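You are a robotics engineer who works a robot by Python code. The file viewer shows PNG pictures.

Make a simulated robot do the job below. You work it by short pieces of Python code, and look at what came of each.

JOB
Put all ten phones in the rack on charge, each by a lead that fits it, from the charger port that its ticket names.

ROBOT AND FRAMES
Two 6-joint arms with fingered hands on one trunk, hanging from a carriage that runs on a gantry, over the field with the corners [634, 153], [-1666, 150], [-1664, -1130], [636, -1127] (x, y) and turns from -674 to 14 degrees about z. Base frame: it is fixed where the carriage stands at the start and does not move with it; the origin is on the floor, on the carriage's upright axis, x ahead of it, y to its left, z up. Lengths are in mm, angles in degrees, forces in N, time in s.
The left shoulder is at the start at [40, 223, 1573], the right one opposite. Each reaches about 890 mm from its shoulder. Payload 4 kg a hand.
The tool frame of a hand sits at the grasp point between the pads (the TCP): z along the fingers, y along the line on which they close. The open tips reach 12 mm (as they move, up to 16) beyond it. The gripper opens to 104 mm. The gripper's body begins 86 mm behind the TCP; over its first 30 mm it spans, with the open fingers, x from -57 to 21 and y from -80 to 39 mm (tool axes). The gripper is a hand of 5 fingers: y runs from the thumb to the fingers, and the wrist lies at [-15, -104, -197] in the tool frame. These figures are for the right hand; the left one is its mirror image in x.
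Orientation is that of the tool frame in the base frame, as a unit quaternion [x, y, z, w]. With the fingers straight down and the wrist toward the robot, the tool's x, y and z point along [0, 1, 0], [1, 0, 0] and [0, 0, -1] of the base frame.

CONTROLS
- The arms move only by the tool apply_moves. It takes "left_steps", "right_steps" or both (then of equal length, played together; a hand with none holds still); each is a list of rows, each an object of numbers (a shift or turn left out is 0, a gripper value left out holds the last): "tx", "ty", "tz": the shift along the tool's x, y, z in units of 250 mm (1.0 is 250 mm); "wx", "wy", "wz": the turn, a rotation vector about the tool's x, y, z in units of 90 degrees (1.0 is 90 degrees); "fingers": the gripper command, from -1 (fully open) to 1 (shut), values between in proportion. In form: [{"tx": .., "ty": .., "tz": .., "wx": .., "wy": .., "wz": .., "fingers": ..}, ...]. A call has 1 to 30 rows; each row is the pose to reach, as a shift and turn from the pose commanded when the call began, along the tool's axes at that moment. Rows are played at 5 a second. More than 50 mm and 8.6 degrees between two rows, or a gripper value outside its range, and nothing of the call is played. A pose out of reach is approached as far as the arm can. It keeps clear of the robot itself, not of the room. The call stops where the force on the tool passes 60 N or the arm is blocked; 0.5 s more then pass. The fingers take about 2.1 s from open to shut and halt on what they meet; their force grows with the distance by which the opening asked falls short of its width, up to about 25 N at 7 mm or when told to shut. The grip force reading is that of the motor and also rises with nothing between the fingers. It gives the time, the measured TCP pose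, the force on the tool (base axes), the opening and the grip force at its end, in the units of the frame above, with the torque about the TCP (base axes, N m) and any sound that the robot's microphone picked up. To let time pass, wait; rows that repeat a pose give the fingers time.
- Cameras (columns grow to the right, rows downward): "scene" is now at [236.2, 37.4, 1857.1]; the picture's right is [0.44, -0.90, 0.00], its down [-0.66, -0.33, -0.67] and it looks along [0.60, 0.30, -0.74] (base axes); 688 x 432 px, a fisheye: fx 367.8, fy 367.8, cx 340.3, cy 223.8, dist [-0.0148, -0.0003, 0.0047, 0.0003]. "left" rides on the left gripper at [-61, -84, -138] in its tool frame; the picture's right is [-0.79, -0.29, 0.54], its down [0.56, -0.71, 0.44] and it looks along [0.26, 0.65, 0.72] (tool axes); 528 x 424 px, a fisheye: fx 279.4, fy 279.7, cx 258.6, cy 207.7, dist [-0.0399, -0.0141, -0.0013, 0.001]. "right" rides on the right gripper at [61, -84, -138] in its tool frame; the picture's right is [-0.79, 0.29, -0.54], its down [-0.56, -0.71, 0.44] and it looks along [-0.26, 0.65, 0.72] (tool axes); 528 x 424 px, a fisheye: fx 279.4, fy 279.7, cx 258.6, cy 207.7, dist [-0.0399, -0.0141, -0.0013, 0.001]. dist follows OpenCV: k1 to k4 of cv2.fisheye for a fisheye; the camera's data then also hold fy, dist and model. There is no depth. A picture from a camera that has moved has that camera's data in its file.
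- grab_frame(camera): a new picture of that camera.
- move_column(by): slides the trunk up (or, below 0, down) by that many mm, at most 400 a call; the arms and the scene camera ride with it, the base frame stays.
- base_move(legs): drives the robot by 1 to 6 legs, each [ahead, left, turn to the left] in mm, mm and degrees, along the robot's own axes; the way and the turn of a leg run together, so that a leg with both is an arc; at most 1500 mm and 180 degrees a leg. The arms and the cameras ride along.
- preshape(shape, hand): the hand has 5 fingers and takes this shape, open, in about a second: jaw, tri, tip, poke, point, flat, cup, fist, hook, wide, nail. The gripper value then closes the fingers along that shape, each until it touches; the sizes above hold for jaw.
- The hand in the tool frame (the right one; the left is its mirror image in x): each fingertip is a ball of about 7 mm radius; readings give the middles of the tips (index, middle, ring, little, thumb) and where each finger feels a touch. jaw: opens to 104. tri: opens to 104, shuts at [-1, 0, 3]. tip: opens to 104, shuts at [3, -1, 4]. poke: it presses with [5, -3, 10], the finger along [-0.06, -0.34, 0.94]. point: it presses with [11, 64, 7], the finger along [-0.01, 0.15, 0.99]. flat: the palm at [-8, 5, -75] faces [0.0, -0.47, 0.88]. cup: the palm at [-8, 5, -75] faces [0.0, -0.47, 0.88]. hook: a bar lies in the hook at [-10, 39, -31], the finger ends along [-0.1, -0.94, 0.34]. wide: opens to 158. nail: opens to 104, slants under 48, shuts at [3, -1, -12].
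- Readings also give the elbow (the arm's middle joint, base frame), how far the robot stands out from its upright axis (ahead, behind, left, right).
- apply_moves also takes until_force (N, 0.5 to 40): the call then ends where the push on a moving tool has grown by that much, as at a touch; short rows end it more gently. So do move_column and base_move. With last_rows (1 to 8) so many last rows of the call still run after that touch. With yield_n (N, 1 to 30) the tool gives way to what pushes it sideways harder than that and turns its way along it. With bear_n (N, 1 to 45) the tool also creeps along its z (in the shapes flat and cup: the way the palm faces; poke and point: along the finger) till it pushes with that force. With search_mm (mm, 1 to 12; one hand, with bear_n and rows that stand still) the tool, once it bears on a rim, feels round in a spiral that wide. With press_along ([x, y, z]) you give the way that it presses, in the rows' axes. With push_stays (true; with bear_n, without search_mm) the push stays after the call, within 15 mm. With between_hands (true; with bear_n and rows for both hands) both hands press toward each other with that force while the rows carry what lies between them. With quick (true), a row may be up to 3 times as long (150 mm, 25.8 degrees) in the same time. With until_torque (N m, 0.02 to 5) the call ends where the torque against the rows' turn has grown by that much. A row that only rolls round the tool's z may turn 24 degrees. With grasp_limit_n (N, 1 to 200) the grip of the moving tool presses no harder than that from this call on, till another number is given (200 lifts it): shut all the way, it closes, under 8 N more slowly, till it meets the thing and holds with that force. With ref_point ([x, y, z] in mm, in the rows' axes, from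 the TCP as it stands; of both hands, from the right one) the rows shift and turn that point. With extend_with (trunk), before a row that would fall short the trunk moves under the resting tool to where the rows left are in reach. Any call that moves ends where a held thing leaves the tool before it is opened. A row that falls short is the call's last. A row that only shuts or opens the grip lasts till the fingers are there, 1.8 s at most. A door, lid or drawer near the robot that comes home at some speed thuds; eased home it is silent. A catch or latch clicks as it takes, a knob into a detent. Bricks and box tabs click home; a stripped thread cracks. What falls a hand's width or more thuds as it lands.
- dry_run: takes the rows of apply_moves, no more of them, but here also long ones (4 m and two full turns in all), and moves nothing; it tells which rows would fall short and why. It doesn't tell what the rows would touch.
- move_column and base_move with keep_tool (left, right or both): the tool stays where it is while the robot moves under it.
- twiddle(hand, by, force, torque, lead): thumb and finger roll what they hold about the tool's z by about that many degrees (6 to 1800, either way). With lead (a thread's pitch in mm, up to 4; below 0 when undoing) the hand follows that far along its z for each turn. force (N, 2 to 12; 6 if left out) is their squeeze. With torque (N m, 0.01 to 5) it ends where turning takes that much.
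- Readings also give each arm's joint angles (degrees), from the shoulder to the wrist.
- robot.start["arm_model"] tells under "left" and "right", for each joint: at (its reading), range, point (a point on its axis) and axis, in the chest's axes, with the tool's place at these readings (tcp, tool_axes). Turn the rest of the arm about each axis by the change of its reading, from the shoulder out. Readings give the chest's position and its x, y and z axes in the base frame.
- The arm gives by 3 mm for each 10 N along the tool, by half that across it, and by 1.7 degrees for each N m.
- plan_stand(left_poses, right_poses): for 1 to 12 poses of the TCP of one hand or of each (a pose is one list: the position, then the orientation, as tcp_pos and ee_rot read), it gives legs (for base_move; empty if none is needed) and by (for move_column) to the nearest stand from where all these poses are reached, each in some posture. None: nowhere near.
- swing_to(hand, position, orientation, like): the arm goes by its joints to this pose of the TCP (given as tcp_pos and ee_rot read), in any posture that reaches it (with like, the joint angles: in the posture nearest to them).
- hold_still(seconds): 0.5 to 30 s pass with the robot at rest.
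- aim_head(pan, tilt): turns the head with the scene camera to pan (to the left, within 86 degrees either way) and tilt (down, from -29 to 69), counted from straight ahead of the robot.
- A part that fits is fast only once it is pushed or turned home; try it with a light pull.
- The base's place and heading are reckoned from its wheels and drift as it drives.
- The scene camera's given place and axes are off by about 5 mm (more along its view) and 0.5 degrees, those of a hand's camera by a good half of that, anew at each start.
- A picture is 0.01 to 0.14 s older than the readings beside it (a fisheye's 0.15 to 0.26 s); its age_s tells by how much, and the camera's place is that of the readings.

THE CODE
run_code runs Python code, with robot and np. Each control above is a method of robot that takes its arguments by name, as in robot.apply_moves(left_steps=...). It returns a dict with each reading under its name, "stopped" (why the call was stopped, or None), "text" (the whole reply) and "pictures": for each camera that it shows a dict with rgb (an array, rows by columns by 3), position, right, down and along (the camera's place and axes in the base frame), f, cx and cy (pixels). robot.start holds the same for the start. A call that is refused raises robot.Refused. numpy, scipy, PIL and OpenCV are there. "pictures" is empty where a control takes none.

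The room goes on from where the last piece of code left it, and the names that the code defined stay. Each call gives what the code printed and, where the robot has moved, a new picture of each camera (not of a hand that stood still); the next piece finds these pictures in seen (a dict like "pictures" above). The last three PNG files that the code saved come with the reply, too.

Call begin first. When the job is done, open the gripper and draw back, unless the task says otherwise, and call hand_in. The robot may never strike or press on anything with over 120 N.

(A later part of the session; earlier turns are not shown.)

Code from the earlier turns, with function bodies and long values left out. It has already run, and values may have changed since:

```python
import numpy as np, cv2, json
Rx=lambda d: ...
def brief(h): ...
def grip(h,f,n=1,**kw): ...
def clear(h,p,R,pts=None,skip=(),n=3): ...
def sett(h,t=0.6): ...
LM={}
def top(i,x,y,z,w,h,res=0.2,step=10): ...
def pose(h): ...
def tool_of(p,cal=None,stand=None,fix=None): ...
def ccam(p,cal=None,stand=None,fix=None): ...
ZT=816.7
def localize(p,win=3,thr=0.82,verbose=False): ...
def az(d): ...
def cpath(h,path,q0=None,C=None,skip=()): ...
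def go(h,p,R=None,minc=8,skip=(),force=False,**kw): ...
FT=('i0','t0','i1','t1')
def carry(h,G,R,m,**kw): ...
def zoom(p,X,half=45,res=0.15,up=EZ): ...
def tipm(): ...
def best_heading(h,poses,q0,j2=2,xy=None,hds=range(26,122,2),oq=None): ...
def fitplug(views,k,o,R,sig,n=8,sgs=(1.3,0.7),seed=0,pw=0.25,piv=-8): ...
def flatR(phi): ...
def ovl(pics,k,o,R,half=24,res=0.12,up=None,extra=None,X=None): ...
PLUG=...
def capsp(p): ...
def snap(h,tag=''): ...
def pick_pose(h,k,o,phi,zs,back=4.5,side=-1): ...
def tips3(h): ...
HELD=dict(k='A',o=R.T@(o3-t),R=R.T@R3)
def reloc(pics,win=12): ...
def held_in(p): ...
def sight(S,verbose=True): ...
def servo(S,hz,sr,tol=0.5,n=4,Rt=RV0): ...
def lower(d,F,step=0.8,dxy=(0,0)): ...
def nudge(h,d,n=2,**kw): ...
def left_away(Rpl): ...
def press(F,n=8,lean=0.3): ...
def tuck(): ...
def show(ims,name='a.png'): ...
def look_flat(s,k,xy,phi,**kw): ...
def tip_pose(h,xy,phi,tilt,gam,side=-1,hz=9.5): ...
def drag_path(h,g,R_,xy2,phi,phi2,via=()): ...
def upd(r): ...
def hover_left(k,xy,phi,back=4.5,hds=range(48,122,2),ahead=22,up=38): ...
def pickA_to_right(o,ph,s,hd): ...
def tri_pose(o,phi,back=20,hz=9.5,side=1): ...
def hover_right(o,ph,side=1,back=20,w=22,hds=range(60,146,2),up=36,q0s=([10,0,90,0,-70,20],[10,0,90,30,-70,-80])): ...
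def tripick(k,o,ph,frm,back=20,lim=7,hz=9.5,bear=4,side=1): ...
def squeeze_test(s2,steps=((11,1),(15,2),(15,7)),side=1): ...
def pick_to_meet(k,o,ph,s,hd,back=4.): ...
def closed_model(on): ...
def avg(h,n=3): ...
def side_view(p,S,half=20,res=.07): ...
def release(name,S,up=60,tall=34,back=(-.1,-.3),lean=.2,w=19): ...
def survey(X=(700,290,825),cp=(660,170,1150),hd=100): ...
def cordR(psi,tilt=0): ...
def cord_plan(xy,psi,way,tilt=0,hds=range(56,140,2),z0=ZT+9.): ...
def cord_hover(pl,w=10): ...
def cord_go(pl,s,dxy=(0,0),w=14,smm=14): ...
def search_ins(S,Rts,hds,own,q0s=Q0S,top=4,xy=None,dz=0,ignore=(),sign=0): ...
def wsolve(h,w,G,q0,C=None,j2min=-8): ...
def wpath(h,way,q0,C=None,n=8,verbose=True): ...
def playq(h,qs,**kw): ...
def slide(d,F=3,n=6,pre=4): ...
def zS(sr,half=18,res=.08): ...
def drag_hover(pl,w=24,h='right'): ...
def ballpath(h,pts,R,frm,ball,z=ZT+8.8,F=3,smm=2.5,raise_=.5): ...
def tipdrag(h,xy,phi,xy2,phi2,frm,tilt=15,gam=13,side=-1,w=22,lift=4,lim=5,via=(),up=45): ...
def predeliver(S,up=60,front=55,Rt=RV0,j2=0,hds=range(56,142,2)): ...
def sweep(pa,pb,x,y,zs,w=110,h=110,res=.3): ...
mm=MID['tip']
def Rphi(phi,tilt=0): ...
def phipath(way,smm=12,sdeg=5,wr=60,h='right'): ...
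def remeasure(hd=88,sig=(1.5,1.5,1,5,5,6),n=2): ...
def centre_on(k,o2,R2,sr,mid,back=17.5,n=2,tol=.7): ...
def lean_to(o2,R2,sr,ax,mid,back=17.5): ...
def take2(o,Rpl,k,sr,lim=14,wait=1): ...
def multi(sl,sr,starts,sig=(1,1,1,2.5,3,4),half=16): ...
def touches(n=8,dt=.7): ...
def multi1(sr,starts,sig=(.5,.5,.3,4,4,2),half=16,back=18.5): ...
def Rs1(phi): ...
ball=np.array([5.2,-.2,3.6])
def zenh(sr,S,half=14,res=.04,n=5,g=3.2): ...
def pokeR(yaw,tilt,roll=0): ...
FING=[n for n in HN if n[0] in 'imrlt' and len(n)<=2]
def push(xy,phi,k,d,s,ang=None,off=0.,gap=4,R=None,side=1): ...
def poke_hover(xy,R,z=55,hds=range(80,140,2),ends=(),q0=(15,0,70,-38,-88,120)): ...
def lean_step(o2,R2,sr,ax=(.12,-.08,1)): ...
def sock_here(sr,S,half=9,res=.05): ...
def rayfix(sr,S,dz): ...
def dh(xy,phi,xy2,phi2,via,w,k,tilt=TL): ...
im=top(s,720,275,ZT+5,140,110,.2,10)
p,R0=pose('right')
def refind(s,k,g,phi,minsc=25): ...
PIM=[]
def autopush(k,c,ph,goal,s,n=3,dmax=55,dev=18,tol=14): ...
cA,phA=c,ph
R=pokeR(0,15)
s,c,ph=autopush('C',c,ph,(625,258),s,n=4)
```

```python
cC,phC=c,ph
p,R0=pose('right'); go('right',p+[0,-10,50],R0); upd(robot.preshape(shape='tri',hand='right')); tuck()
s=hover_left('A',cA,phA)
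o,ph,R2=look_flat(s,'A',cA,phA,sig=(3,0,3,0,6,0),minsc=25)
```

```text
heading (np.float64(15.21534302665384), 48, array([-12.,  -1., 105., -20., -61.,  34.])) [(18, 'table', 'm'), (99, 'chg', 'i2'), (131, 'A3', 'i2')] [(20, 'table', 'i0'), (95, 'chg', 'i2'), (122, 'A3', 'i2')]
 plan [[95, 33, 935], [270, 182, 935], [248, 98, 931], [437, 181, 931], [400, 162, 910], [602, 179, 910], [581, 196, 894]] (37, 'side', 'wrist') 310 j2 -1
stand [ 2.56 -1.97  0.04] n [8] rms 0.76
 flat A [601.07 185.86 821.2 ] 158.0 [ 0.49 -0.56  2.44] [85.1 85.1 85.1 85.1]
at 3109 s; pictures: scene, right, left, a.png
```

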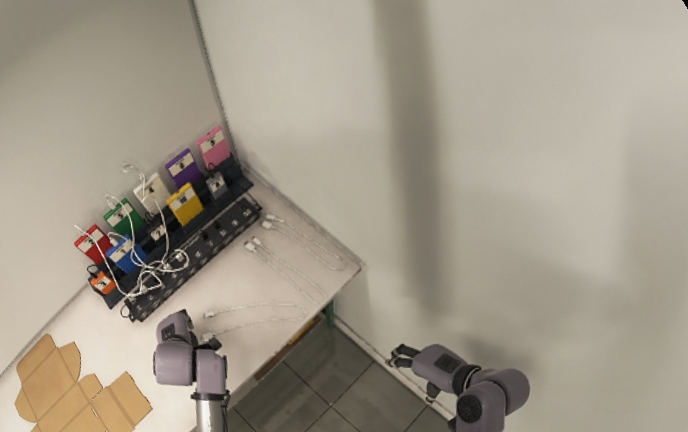

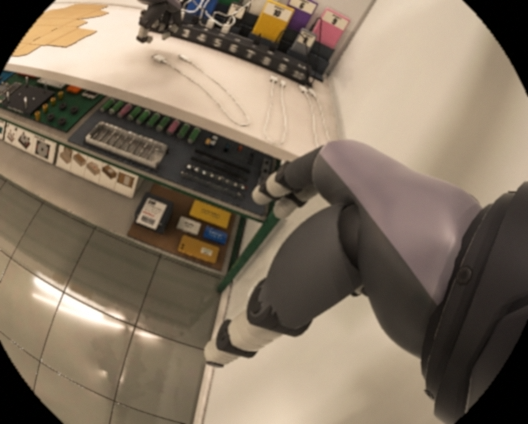

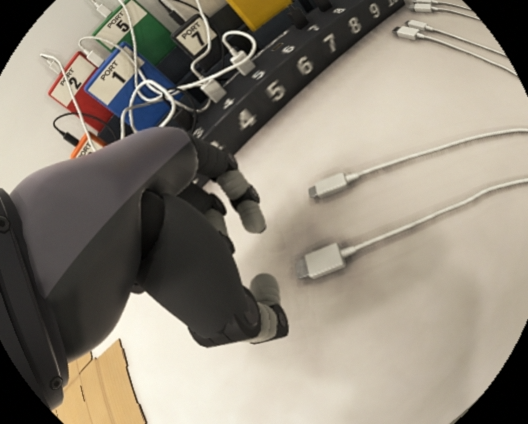

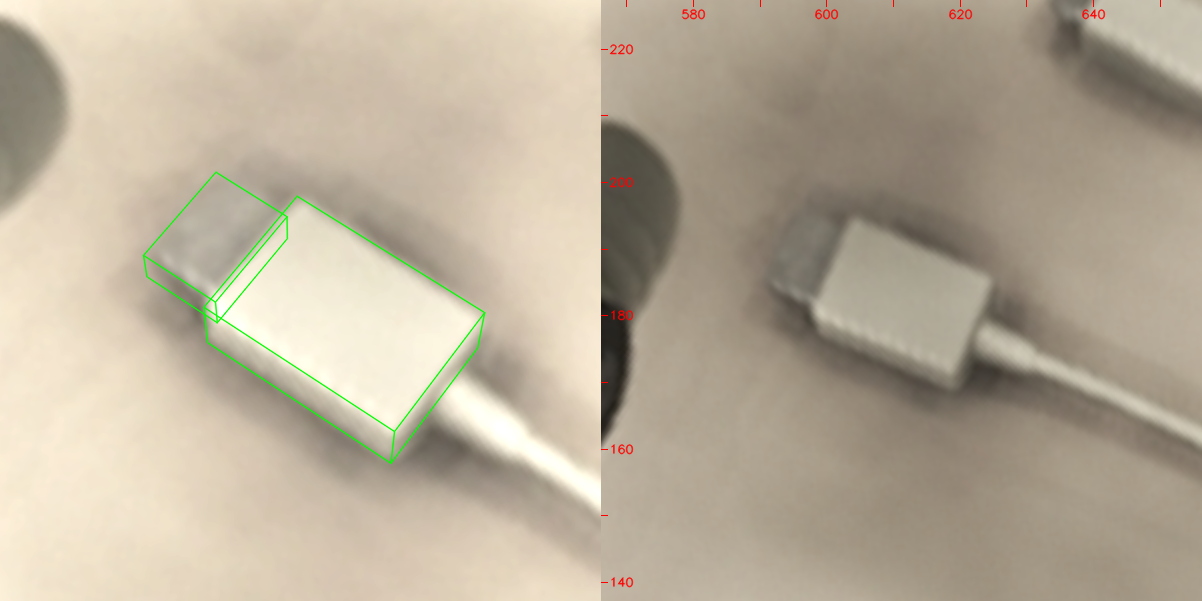

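```python
R2=pickA_to_right(o,ph,s,84); touches(4,.5)
```

```text
down [-1.32  1.14  1.91] True [None, [-4.8, -16.5, -5.4]]
 shut 11.6 4.7 ([[-6.6, 10.1, -12.2], [-0.2, -15.4, -13.5]], [[-4.3, 6.0, -10.4], [-2.0, -10.7, -11.6]]) []
 lift 10.9 5.5 ([[-6.6, 10.1, -12.2], [-0.2, -15.4, -13.5]], [[-4.8, 5.1, -11.7], [-2.3, -9.8, -12.7]])
 plan [[661, 183, 921], [554, 195, 921], [672, 187, 976], [564, 201, 976], [681, 189, 1009], [572, 206, 1009], [630, 202, 1019]] (33, 'side', 'wrist') 157 j2 -7
left: p=[ 629.04  204.34 1019.99] F=[0.7, -0.5, -0.3] w=11.6 gf=5.0 q=[   4.3   -7.    79.7  126.5  -59.4 -148.2] stop=None ([[-6.6, 10.1, -12.2], [-0.3, -15.0, -14.7]], [[-5.8, 5.9, -11.7], [-3.0, -10.3, -12.8]])
stand [-0.51 -0.85  0.15] n [5, 6] rms 0.39
 inleft [ 0.97 -0.16 -3.58 -0.98 -3.71 -0.71] [63.  43.6 41.2 41. ]
 square [   4.   -8.   80.  129.  -57. -146.   -7.   -7.   93.  126.  -27.  -29.] [1.64 5.35 6.64]
 approach [ -7.  -7.  93. 126. -27. -30.] 0.1 (73, 'table', 'wrist') 44 3
 fix [-0.51  0.03  0.22  0.02  0.04  0.04] [ 0.37  0.61  0.65  0.13 -0.09  0.01]
 off [-1.03 -0.42  0.05] None ([[-6.6, 10.1, -12.2], [-1.0, -15.5, -13.3]], [[-5.0, 5.2, -12.2], [-2.8, -10.4, -12.6]])
 fit2 [-0.19 -0.5  -0.25  0.72 -0.89 -2.88] [105.3 101.1 101.1  98.5]
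[-0.31 -0.59 -0.25]
 closed 2.5 8.0 ([[5.7, 8.5, 5.0], [-9.7, 7.6, 4.4], [0.2, -11.2, 2.8]], [[5.2, 2.7, 5.3], [-9.2, 1.9, 3.4], [-1.1, -5.4, 2.4]])
 held 1.9 19.6 ([[5.9, 6.7, 4.5], [-9.7, 7.6, 4.4], [-0.1, -9.3, 2.8]], [[5.7, 2.8, 3.7], [-9.4, 1.6, 4.4], [-1.3, -5.0, 2.8]])
 fit2 [ 0.51  2.36 -1.01 -2.06  2.76  3.07] [84.4 83.6 83.5 82.1]
 HELD [ 2.1  -3.25 19.85] [ 0.21 -0.04  0.98] [-0.98 -0.05  0.21] tip [ 4.02 -3.59 28.63]
 contacts [[5.9, 3.0, 3.6], [-10.2, 2.0, 4.2], [-0.7, -5.0, 3.0]] tips [[5.9, 6.7, 4.5], [-9.7, 7.6, 4.4], [-0.1, -9.3, 2.8]] gf 19.7
at 3154 s; pictures: scene, right, left, b.png, a.png
```

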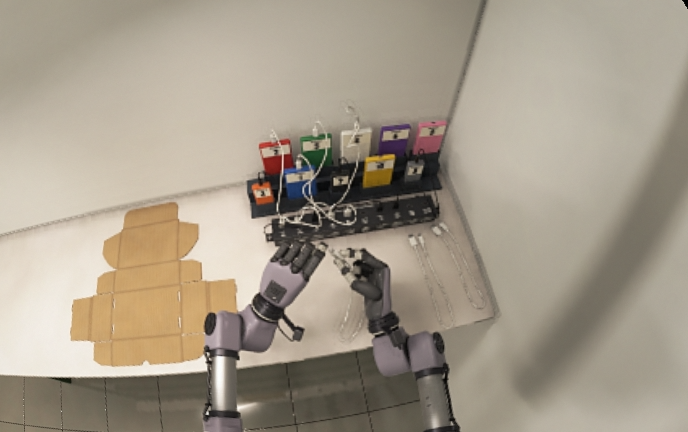

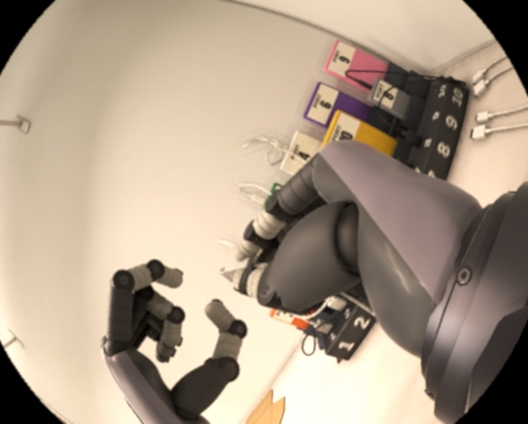

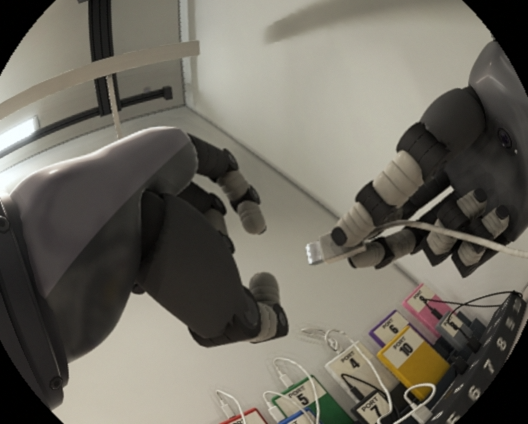

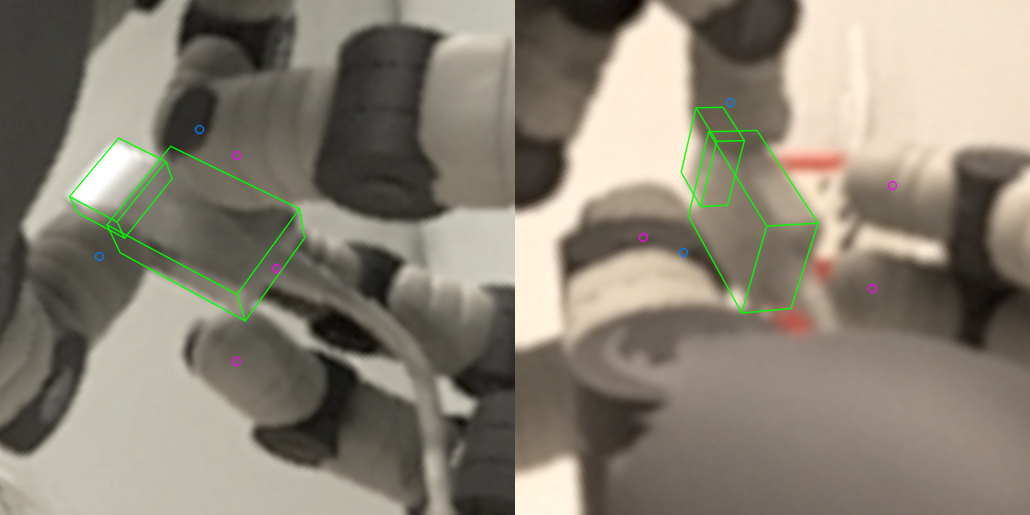

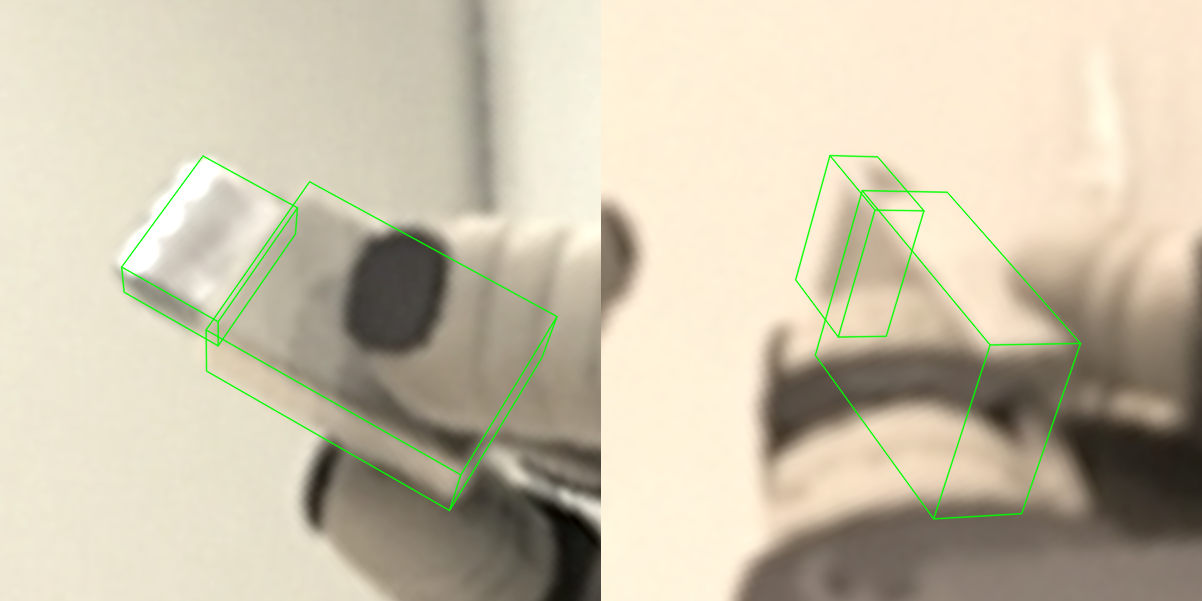

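```python
sl=avg('left',3); sr=avg('right',3); localize(sl,4); localize(sr,4)
res=multi(sl,sr,[(np.zeros(3),0,0,0),(np.array([0,1.2,1]),1,0,0),(np.array([.3,1.8,1.5]),2,0,0)],sig=(.8,.8,1,2,3,2),half=18)
```

```text
89.5 [ 1.95 -3.41 19.83] [ 0.19 -0.02  0.98] [-0.98 -0.04  0.19]
87.6 [ 1.79 -2.17 19.23] [0.18 0.05 0.98] [-0.98 -0.06  0.19]
85.9 [ 1.84 -2.03 19.31] [0.19 0.05 0.98] [-0.98 -0.06  0.19]
at 3154 s; pictures: a.png
```

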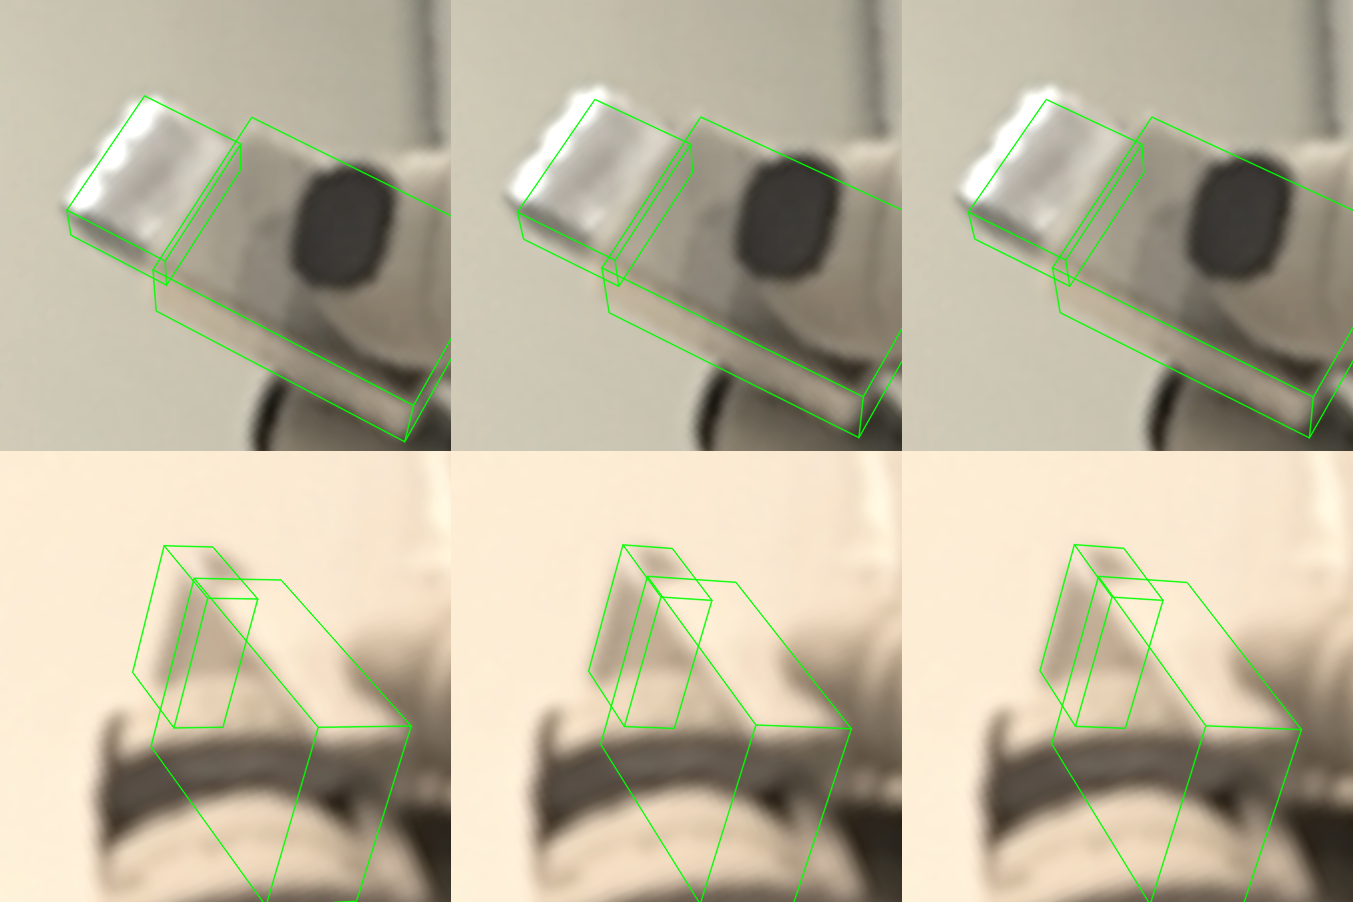

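```python
HELD.update(o=np.array([1.6,-1.7,20.3]),R=res[1][1]@Rx(-2)); print(HELD['R'][:,2]); left_away(R2); S=LM['p6'][0].copy(); sr,Rn=predeliver(S)
carry('right',S+[0,-8,44],Rn,tipm(),minc=3); carry('right',S+[0,0,22],Rn,tipm(),minc=0); sr,e=sight(S); print(brief('right'),tips3('right'))
res=multi1(sr,[(np.zeros(3),0,0,0),(np.zeros(3),2,0,0),(np.zeros(3),-2,0,0)],sig=(.5,.5,.3,3,3,2),half=17)
```

```text
[0.19 0.01 0.98]
 heading (np.float64(4.09759388134238), 104, array([ 21.,   1.,  92., -14., -78.,   6.])) [(17, 'ph7', 'i2'), (28, 'B7', 'i2'), (29, 'A7', 'r'), (32, 'ph10', 'r')]
 plan [[704, 213, 1008], [610, 232, 1008], [755, 274, 988], [650, 301, 988], [726, 319, 979]] (52, 'table', 'wrist') 194 j2 -6
stand [-0.59 -0.54  0.04] n [11] rms 0.38
right: p=[728.01 320.25 979.97] F=[0.0, 0.8, -0.2] w=1.5 gf=20.1 q=[ 21.1   0.9  92.1 -14.2 -78.1   5.4] stop=None ([[5.9, 6.7, 4.5], [-10.0, 5.7, 4.5], [-0.1, -9.3, 2.8]], [[6.5, 2.6, 4.5], [-10.5, 1.6, 3.0], [-1.1, -5.1, 3.8]])
 tip-socket [-0.83 -0.79 21.08] tilt [-0.1   0.28 -0.11]
right: p=[726.33 374.68 908.74] F=[0.0, -0.2, -0.1] w=1.5 gf=20.1 q=[ 27.8   2.   67.9 -14.5 -61.2   9.6] stop=None ([[5.9, 6.7, 4.5], [-10.0, 5.7, 4.5], [-0.1, -9.3, 2.8]], [[6.3, 2.9, 3.9], [-10.6, 1.9, 3.0], [-0.6, -5.0, 3.2]])
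44.4 [ 1.17 -2.39 20.4 ] [ 0.17 -0.01  0.99] [-0.98 -0.05  0.17] pivot [-1.94 -2.14  2.17]
43.5 [ 1.12 -2.29 20.43] [ 0.17 -0.    0.99] [-0.98 -0.05  0.17] pivot [-1.97 -2.22  2.19]
45.4 [ 1.33 -2.5  20.37] [ 0.18 -0.02  0.98] [-0.98 -0.05  0.17] pivot [-1.92 -2.09  2.16]
at 3171 s; pictures: scene, right, left, a.png
```

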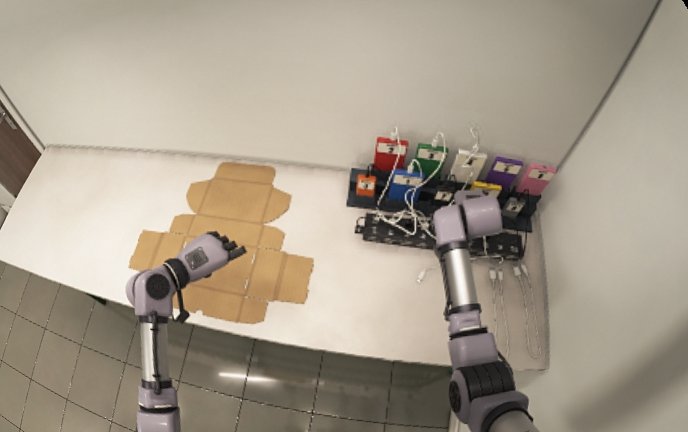

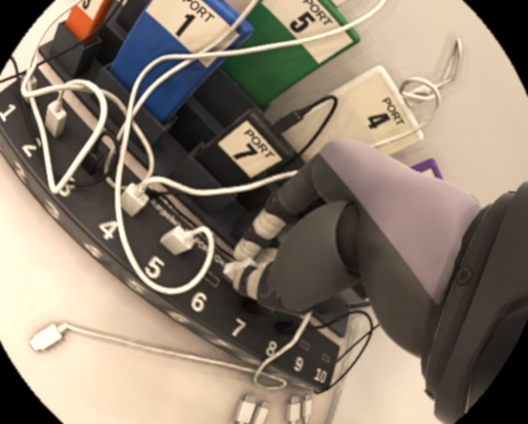

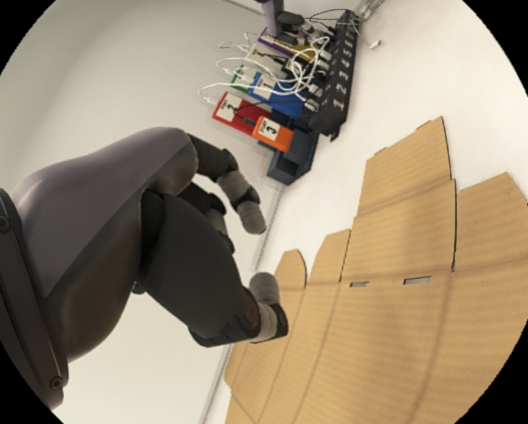

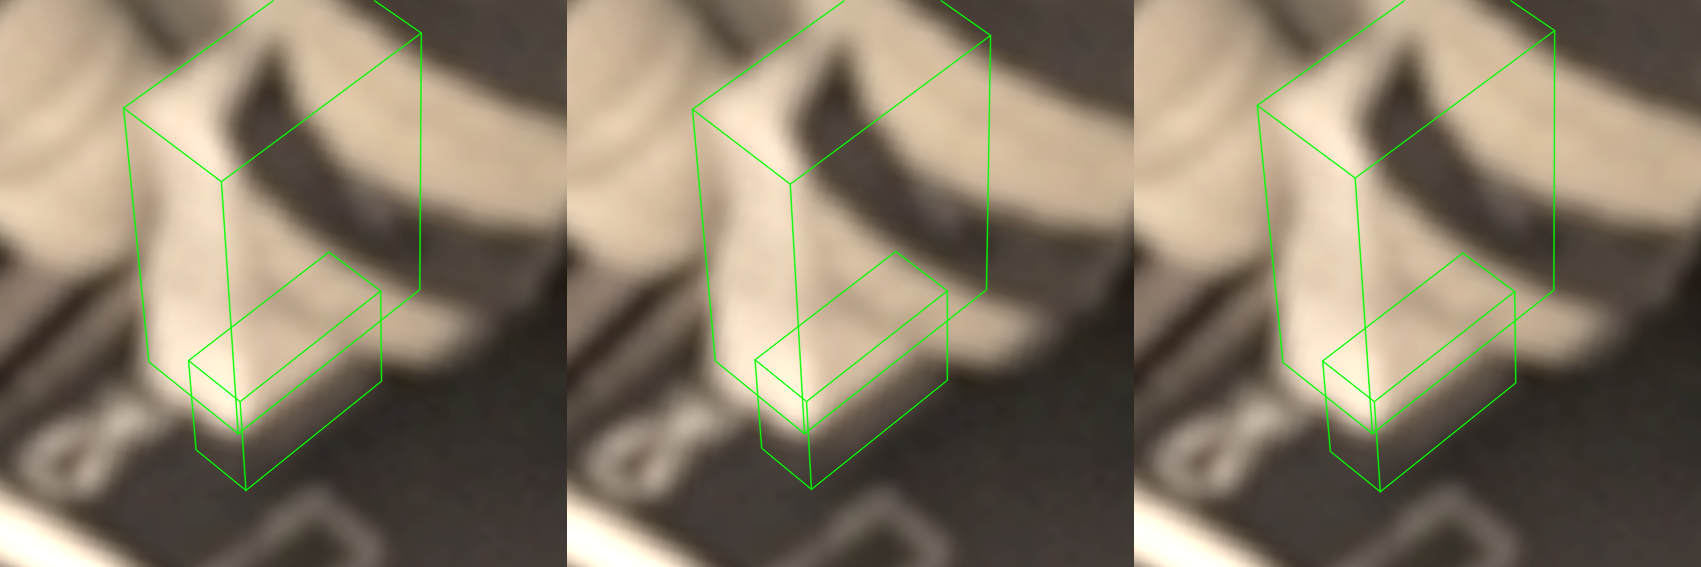

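```python
HELD.update(o=res[0][0],R=res[0][1]); sr=servo(S,3,sr,tol=.5,n=3); lower(11,3); sr,e=sight(S); o_,R_=held_in(sr); print(brief('right'),tips3('right')); show([ovl([sr],'A',o_,R_,16,.06,X=S),zenh(sr,S,16,.06,g=2.2)])
```

```text
tip-socket [-0.33  1.28  1.74] tilt [ 0.14  0.09 -0.09]
 tip-socket [-0.06 -0.17  3.47] tilt [ 0.15  0.1  -0.07]
 lower [ 0.4  -0.42 -3.59] F [0.2, 0.4, 0.2] ['stopped in row 10 (right hand): the force on the tool changed by as much as was asked; the'] {}
 tip-socket [-0.22  1.1  -0.71] tilt [ 0.08  0.11 -0.08]
right: p=[726.76 374.37 888.03] F=[0.2, -0.5, 0.6] w=1.5 gf=20.0 q=[ 27.    2.2  64.6 -14.9 -55.7  11.9] stop=None ([[5.9, 6.7, 4.5], [-10.0, 5.7, 4.5], [-0.1, -9.3, 2.8]], [[6.8, 2.6, 3.8], [-10.3, 2.4, 1.9], [-0.9, -5.3, 3.4]])
at 3176 s; pictures: scene, right, a.png
```

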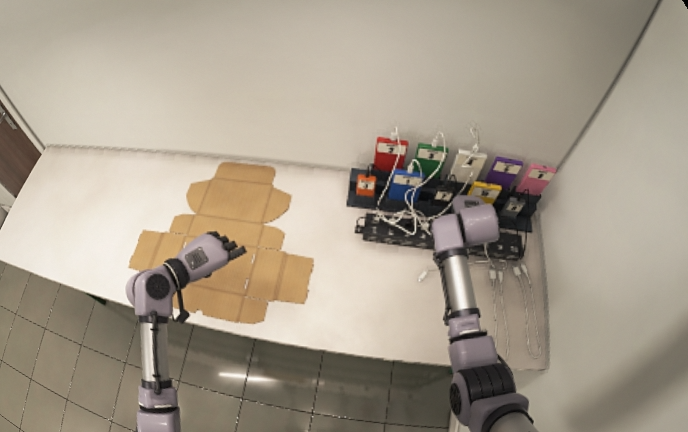

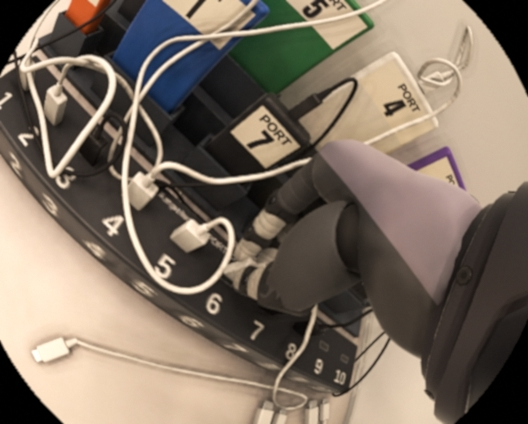

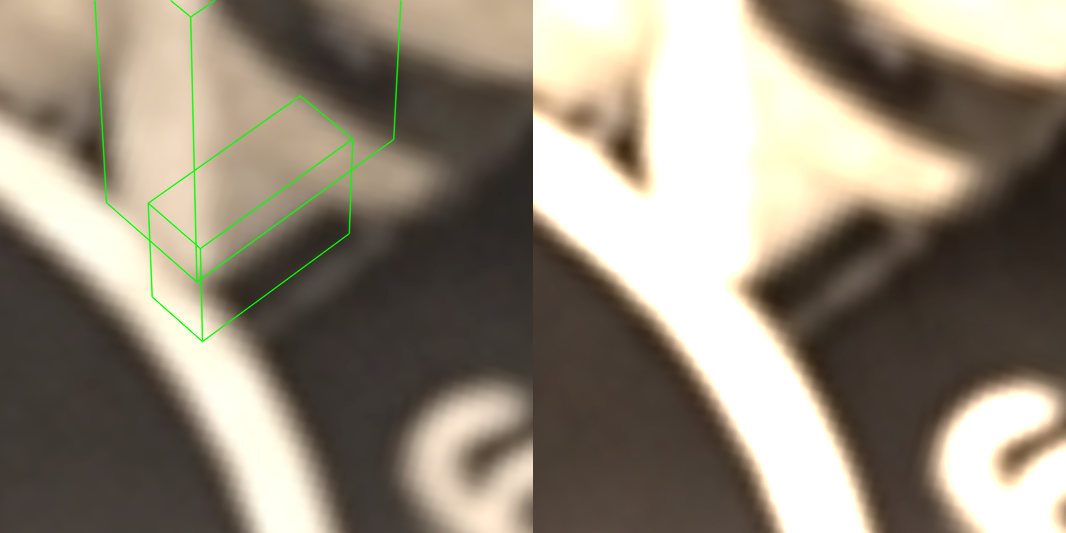

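```python
nudge('right',[0,-.9,0],n=1); sr,e=sight(S); lower(5,3); sr,e=sight(S); print(brief('right'),tips3('right')); o_,R_=held_in(sr); show([ovl([sr],'A',o_,R_,16,.06,X=S),zenh(sr,S,16,.06,g=2.2)])
```

```text
tip-socket [-0.03  0.05 -0.62] tilt [ 0.19  0.1  -0.07]
 lower [ 0.1 -0.1 -0.2] F [-0.5, 2.1, 0.0] ['stopped in row 5 (right hand): the force on the tool changed by as much as was asked; the '] {}
 tip-socket [ 0.11 -0.11 -0.77] tilt [ 0.2   0.11 -0.08]
right: p=[727.36 374.87 887.43] F=[0.4, 1.8, 0.1] w=1.5 gf=20.1 q=[ 26.7   2.2  65.1 -14.9 -55.8  11.9] stop=None ([[5.9, 6.7, 4.5], [-10.0, 5.7, 4.5], [-0.1, -9.3, 2.8]], [[6.3, 3.1, 4.2], [-9.6, 2.0, 2.5], [-0.6, -5.4, 2.7]])
at 3179 s; pictures: scene, a.png
```

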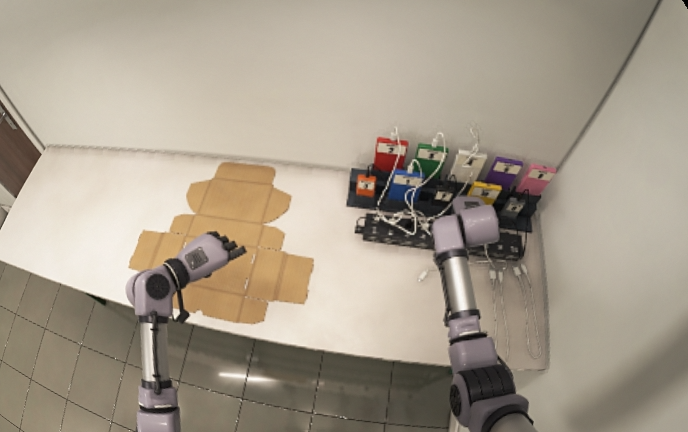

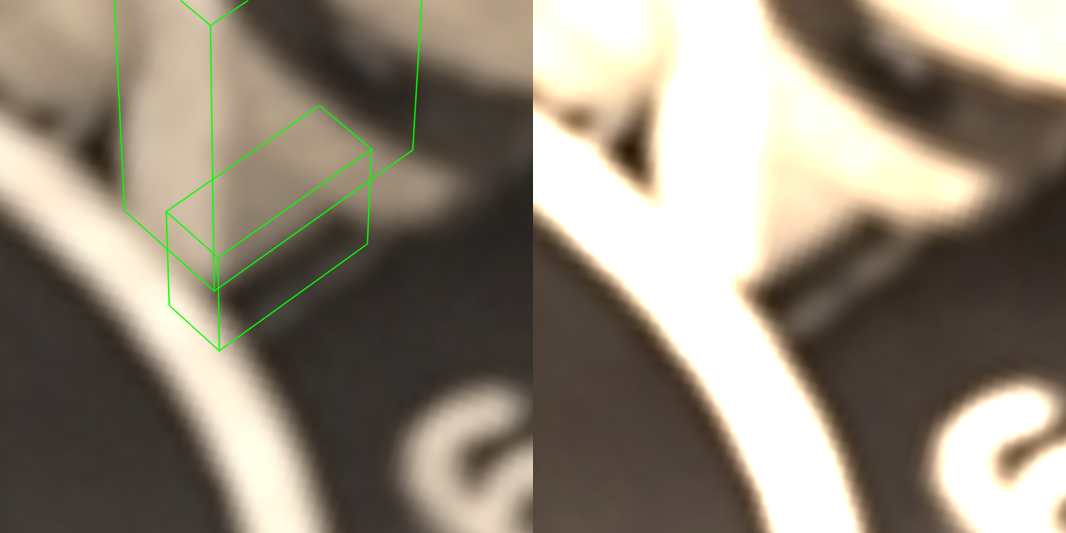

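```python
nudge('right',[0,.5,0],n=1); grip('right',1,2,grasp_limit_n=22); r=press(16.5); sr,e=sight(S); print(tips3('right'))
if e[2]<-7:
    press(19.5,n=4); sr,e=sight(S); s=release('A6',S,up=70); p,R0=pose('right'); go('right',p+[10,-60,40],R0); sett('right',.6); s0=snap('right'); reloc([s0])
    s=survey(X=(730,270,825),cp=(690,150,1130),hd=106)
    show([zoom(s0,S+[0,0,10],45,.15)[0],top(s,740,260,ZT+4,360,280,.45,40)])
```

```text
!! heard snap at 3181.6
 press 16.5 [-0.19 -0.54 -8.7 ] F [-1.7, -0.1, 14.7] ['heard: snap']
 tip-socket [ 0.27  0.97 -9.34] tilt [ 0.92  0.05 -0.13]
([[5.9, 6.7, 4.5], [-10.5, 5.3, 2.1], [-0.1, -9.3, 2.8]], [[5.6, 3.4, 3.8], [-10.4, 2.2, 3.0], [-1.3, -6.3, 3.2]])
 press 19.5 [-0.1  0.3 -0.5] F [-2.8, -1.1, 19.5] []
 tip-socket [ 0.28  1.16 -9.83] tilt [ 0.8  -0.09 -0.12]
 unloaded [-1.2  4.9  3. ] 3
 open [0.1, -0.2, -0.1] ([[7.3, 17.6, 3.4], [-10.0, 17.5, 4.3], [-0.6, -17.9, 2.5]], None)
right: p=[725.31 360.42 944.59] F=[1.0, 0.1, -0.4] w=20.4 gf=0.1 q=[ 25.2   1.7  78.5 -13.8 -67.7   8.6] stop=None None
short right 3.4 0.1
stand [-0.66 -0.06  0.13] n [9] rms 0.56
look right q [  5.  13. 117.   5. -85.  11.] tcp [743. 242. 994.] cam [ 690.  150. 1130.] pix [175. 275.] [(126, 'side', 'el')]
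 plan [[765, 234, 994]] (97, 'A6', 'i0') 399 j2 1
stand [-0.96 -0.16  0.17] n [10] rms 0.54
at 3201 s; pictures: scene, right, a.png
```

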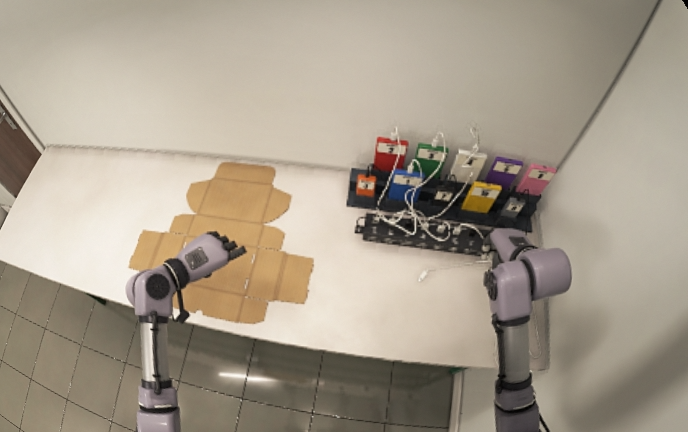

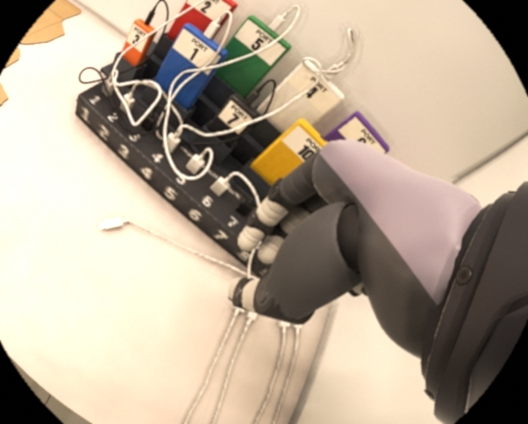

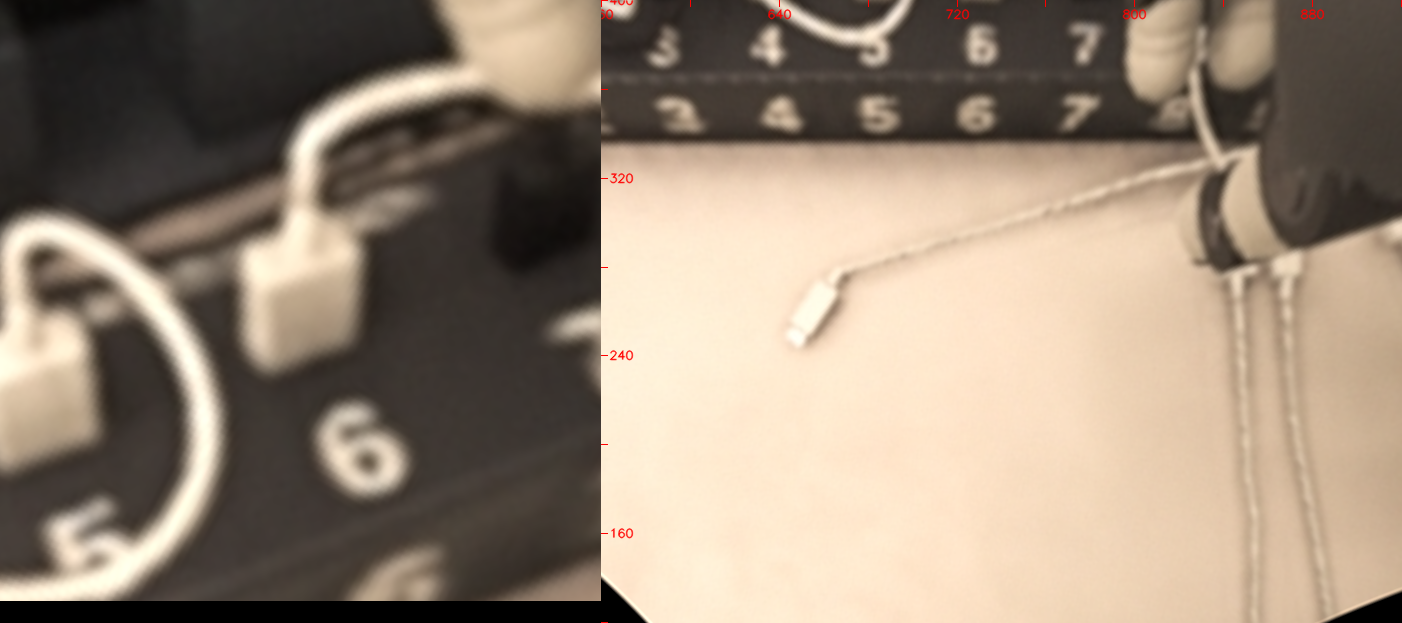

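```python
s,c,ph=dh((655,260),236,(570,228),185,[(630,245,4)],20,'C',tilt=-5)
```

```text
drag plan (np.float64(90.09564339629782), 120, array([ -2.,  -4., 101., -24., -69.,  43.])) [ -6.  30. 102.  38. -60.  -5.] {'E': np.float64(0.0), 'j2': -4, 'mg': 19, 'cl': (12, 'chg', 'l'), 'q': array([ -3.,  -4.,  93., -25., -61.,  47.])}
 plan [[789, 221, 954], [629, 268, 954], [657, 263, 874]] (44, 'A5', 'l') 457 j2 14
stand [-3.29 -0.72  0.24] n [9] rms 0.56
 flat C [650.25 251.52 820.65] 231.9 [ 1.58 -1.54 -4.06] [31.5 31.5 29.1 27.7]
[657.18 260.38] 231.9357338097179
at 3213 s; pictures: scene, right, left, a.png
```

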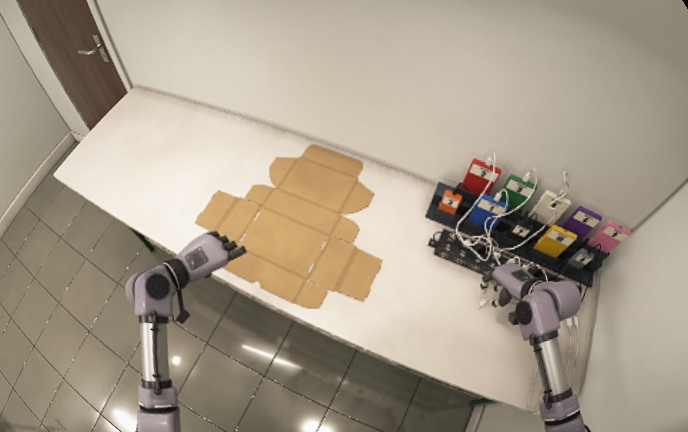

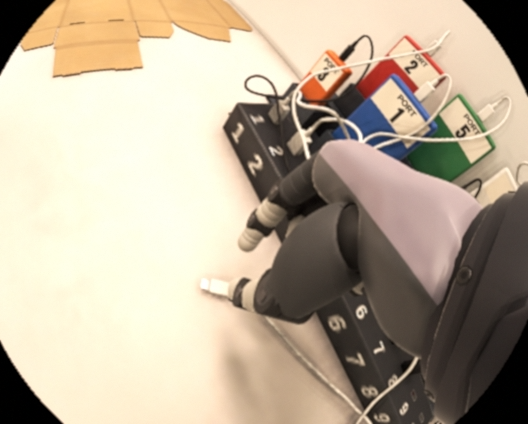

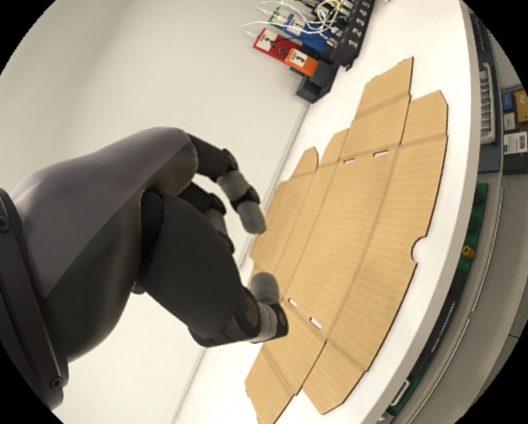

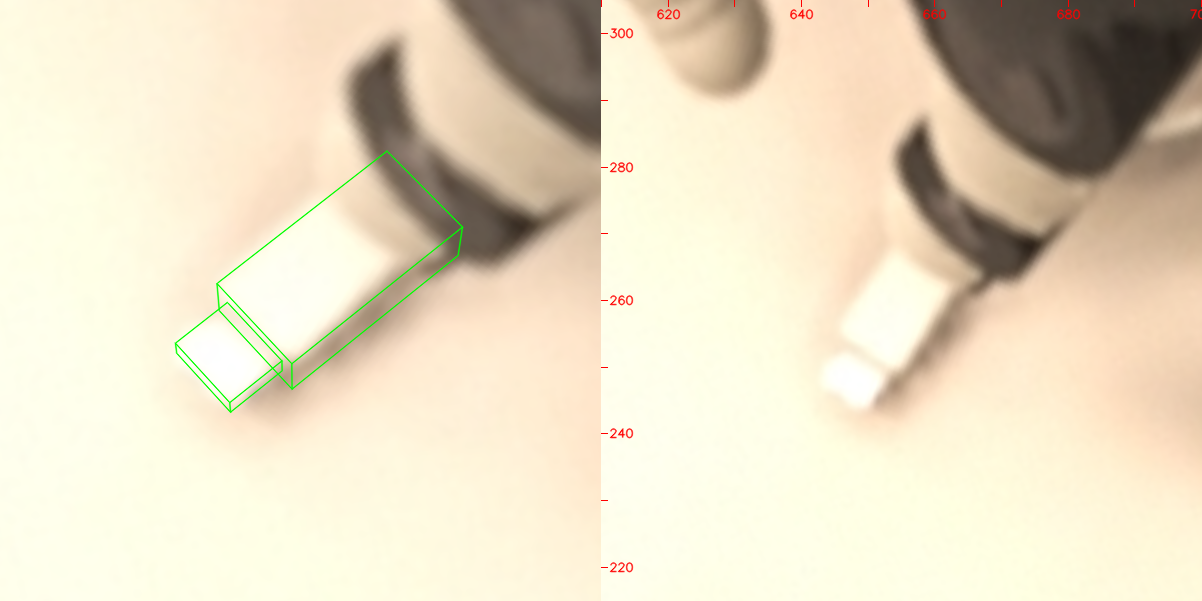

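```python
c=np.array([656.3,260.8]); ph=235
for tl in(0,4):
    P,Rr=tip_pose('right',c,ph,tl,15,1); print(tl,cpath('right',[(P,Rr)],skip=FT),cpath('right',drag_path('right',P+Rr@mm+[0,0,9],Rr,(585,228),ph,182,[(640,245,2)]),skip=FT))
s1=tipdrag('right',c,ph,(585,228),182,tool_of(s),tilt=3,gam=15,side=1,w=20,lift=7,via=[(640,245,2)]); sett('right',.5); s=snap('right'); reloc([s,snap('left')]); show([top(s,600,235,ZT+5,140,110,.2,10)])
```

```text
0 {'E': np.float64(0.1), 'j2': 24, 'mg': 47, 'cl': (15, 'chg', 'l'), 'q': array([ -7.,  24.,  96.,  29., -52.,  -9.])} {'E': np.float64(0.0), 'j2': -4, 'mg': 19, 'cl': (20, 'chg', 'l'), 'q': array([ -3.,  -4.,  93., -31., -64.,  49.])}
4 {'E': np.float64(0.1), 'j2': 22, 'mg': 45, 'cl': (19, 'chg', 'l'), 'q': array([ -8.,  22.,  97.,  24., -51.,  -9.])} {'E': np.float64(0.1), 'j2': -6, 'mg': 17, 'cl': (25, 'chg', 'l'), 'q': array([ -1.,  -6.,  91., -36., -65.,  49.])}
 down [-0.31  0.54  0.11] True [None, None, None, None, [4.0, -22.4, 13.2]]
 shut 5.1 5.4 ([[5.8, 8.7, 4.0], [-1.0, -11.0, 3.1]], [[4.6, 3.9, 5.7], [0.0, -7.4, 6.1]])
 at 3.0 [-1.7, -0.3, 2.6] [[3.9, 0.6, 6.3], [2.9, -6.3, 9.6]]
stand [-2.35  0.48  0.15] n [9, 2] rms 0.52
at 3225 s; pictures: scene, right, a.png
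```

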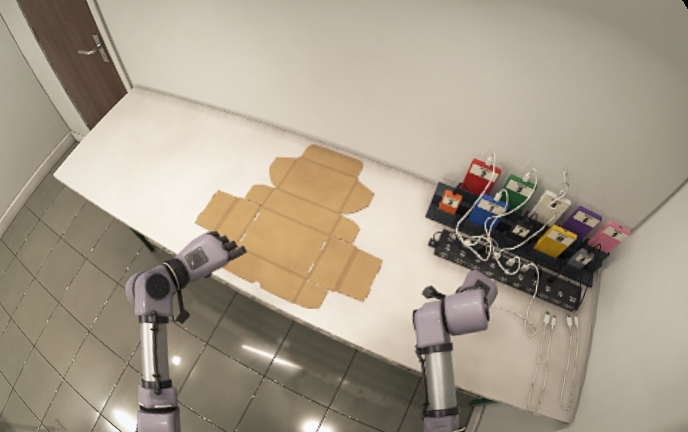

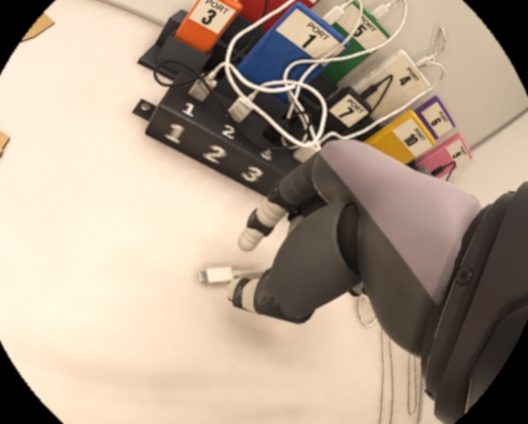

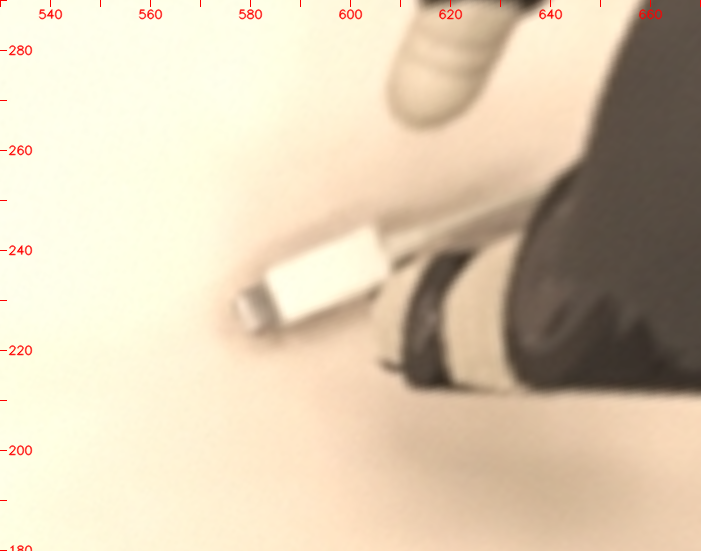

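```python
def can_pick(k,xy,phi,back):
    o=np.r_[np.array(xy,float)+az(phi)[:2]*11.25,0.]; Pp,Rp=pick_pose('left',k,o,phi,ZT,back); Ph=Pp+az(phi)*22+[0,0,38]
    b=best_heading('left',[(Pp,Rp),(Ph,Rp)],[10,0,80,0,-60,40],j2=1,hds=range(48,122,2)); print(b,clear('left',Pp,Rp,skip=FT)); return b
assert can_pick('C',(595,235),203,5.2)
p,R0=pose('right'); go('right',p+[0,-20,50],R0); upd(robot.preshape(shape='tri',hand='right')); tuck()
s=hover_left('C',(595,235),203,back=5.2)
o,ph,R2=look_flat(s,'C',(595,235),203,sig=(3,0,3,0,6,0),minsc=25)
```

```text
(np.float64(23.819476276536747), 48, array([ -0.,  -4.,  90., -41., -83.,  80.])) [(18, 'table', 'm'), (54, 'chg', 'i2'), (86, 'A2', 'i2')]
 heading (np.float64(23.863681028724375), 48, array([ -0.,  -4.,  90., -41., -83.,  80.])) [(18, 'table', 'm'), (54, 'chg', 'i2'), (86, 'A2', 'i2')] [(20, 'table', 'i0'), (70, 'chg', 'i2'), (95, 'A2', 'i2')]
 plan [[74, 15, 937], [251, 178, 937], [226, 97, 932], [422, 191, 932], [377, 176, 910], [592, 201, 910], [565, 222, 894]] (35, 'side', 'wrist') 313 j2 -5
stand [ 2.03 -0.75  0.13] n [7] rms 0.32
 flat C [584.31 230.28 820.65] 204.0 [-0.02  0.43  1.  ] [60.9 60.9 58.2 36.6]
at 3249 s; pictures: scene, right, left, a.png
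```

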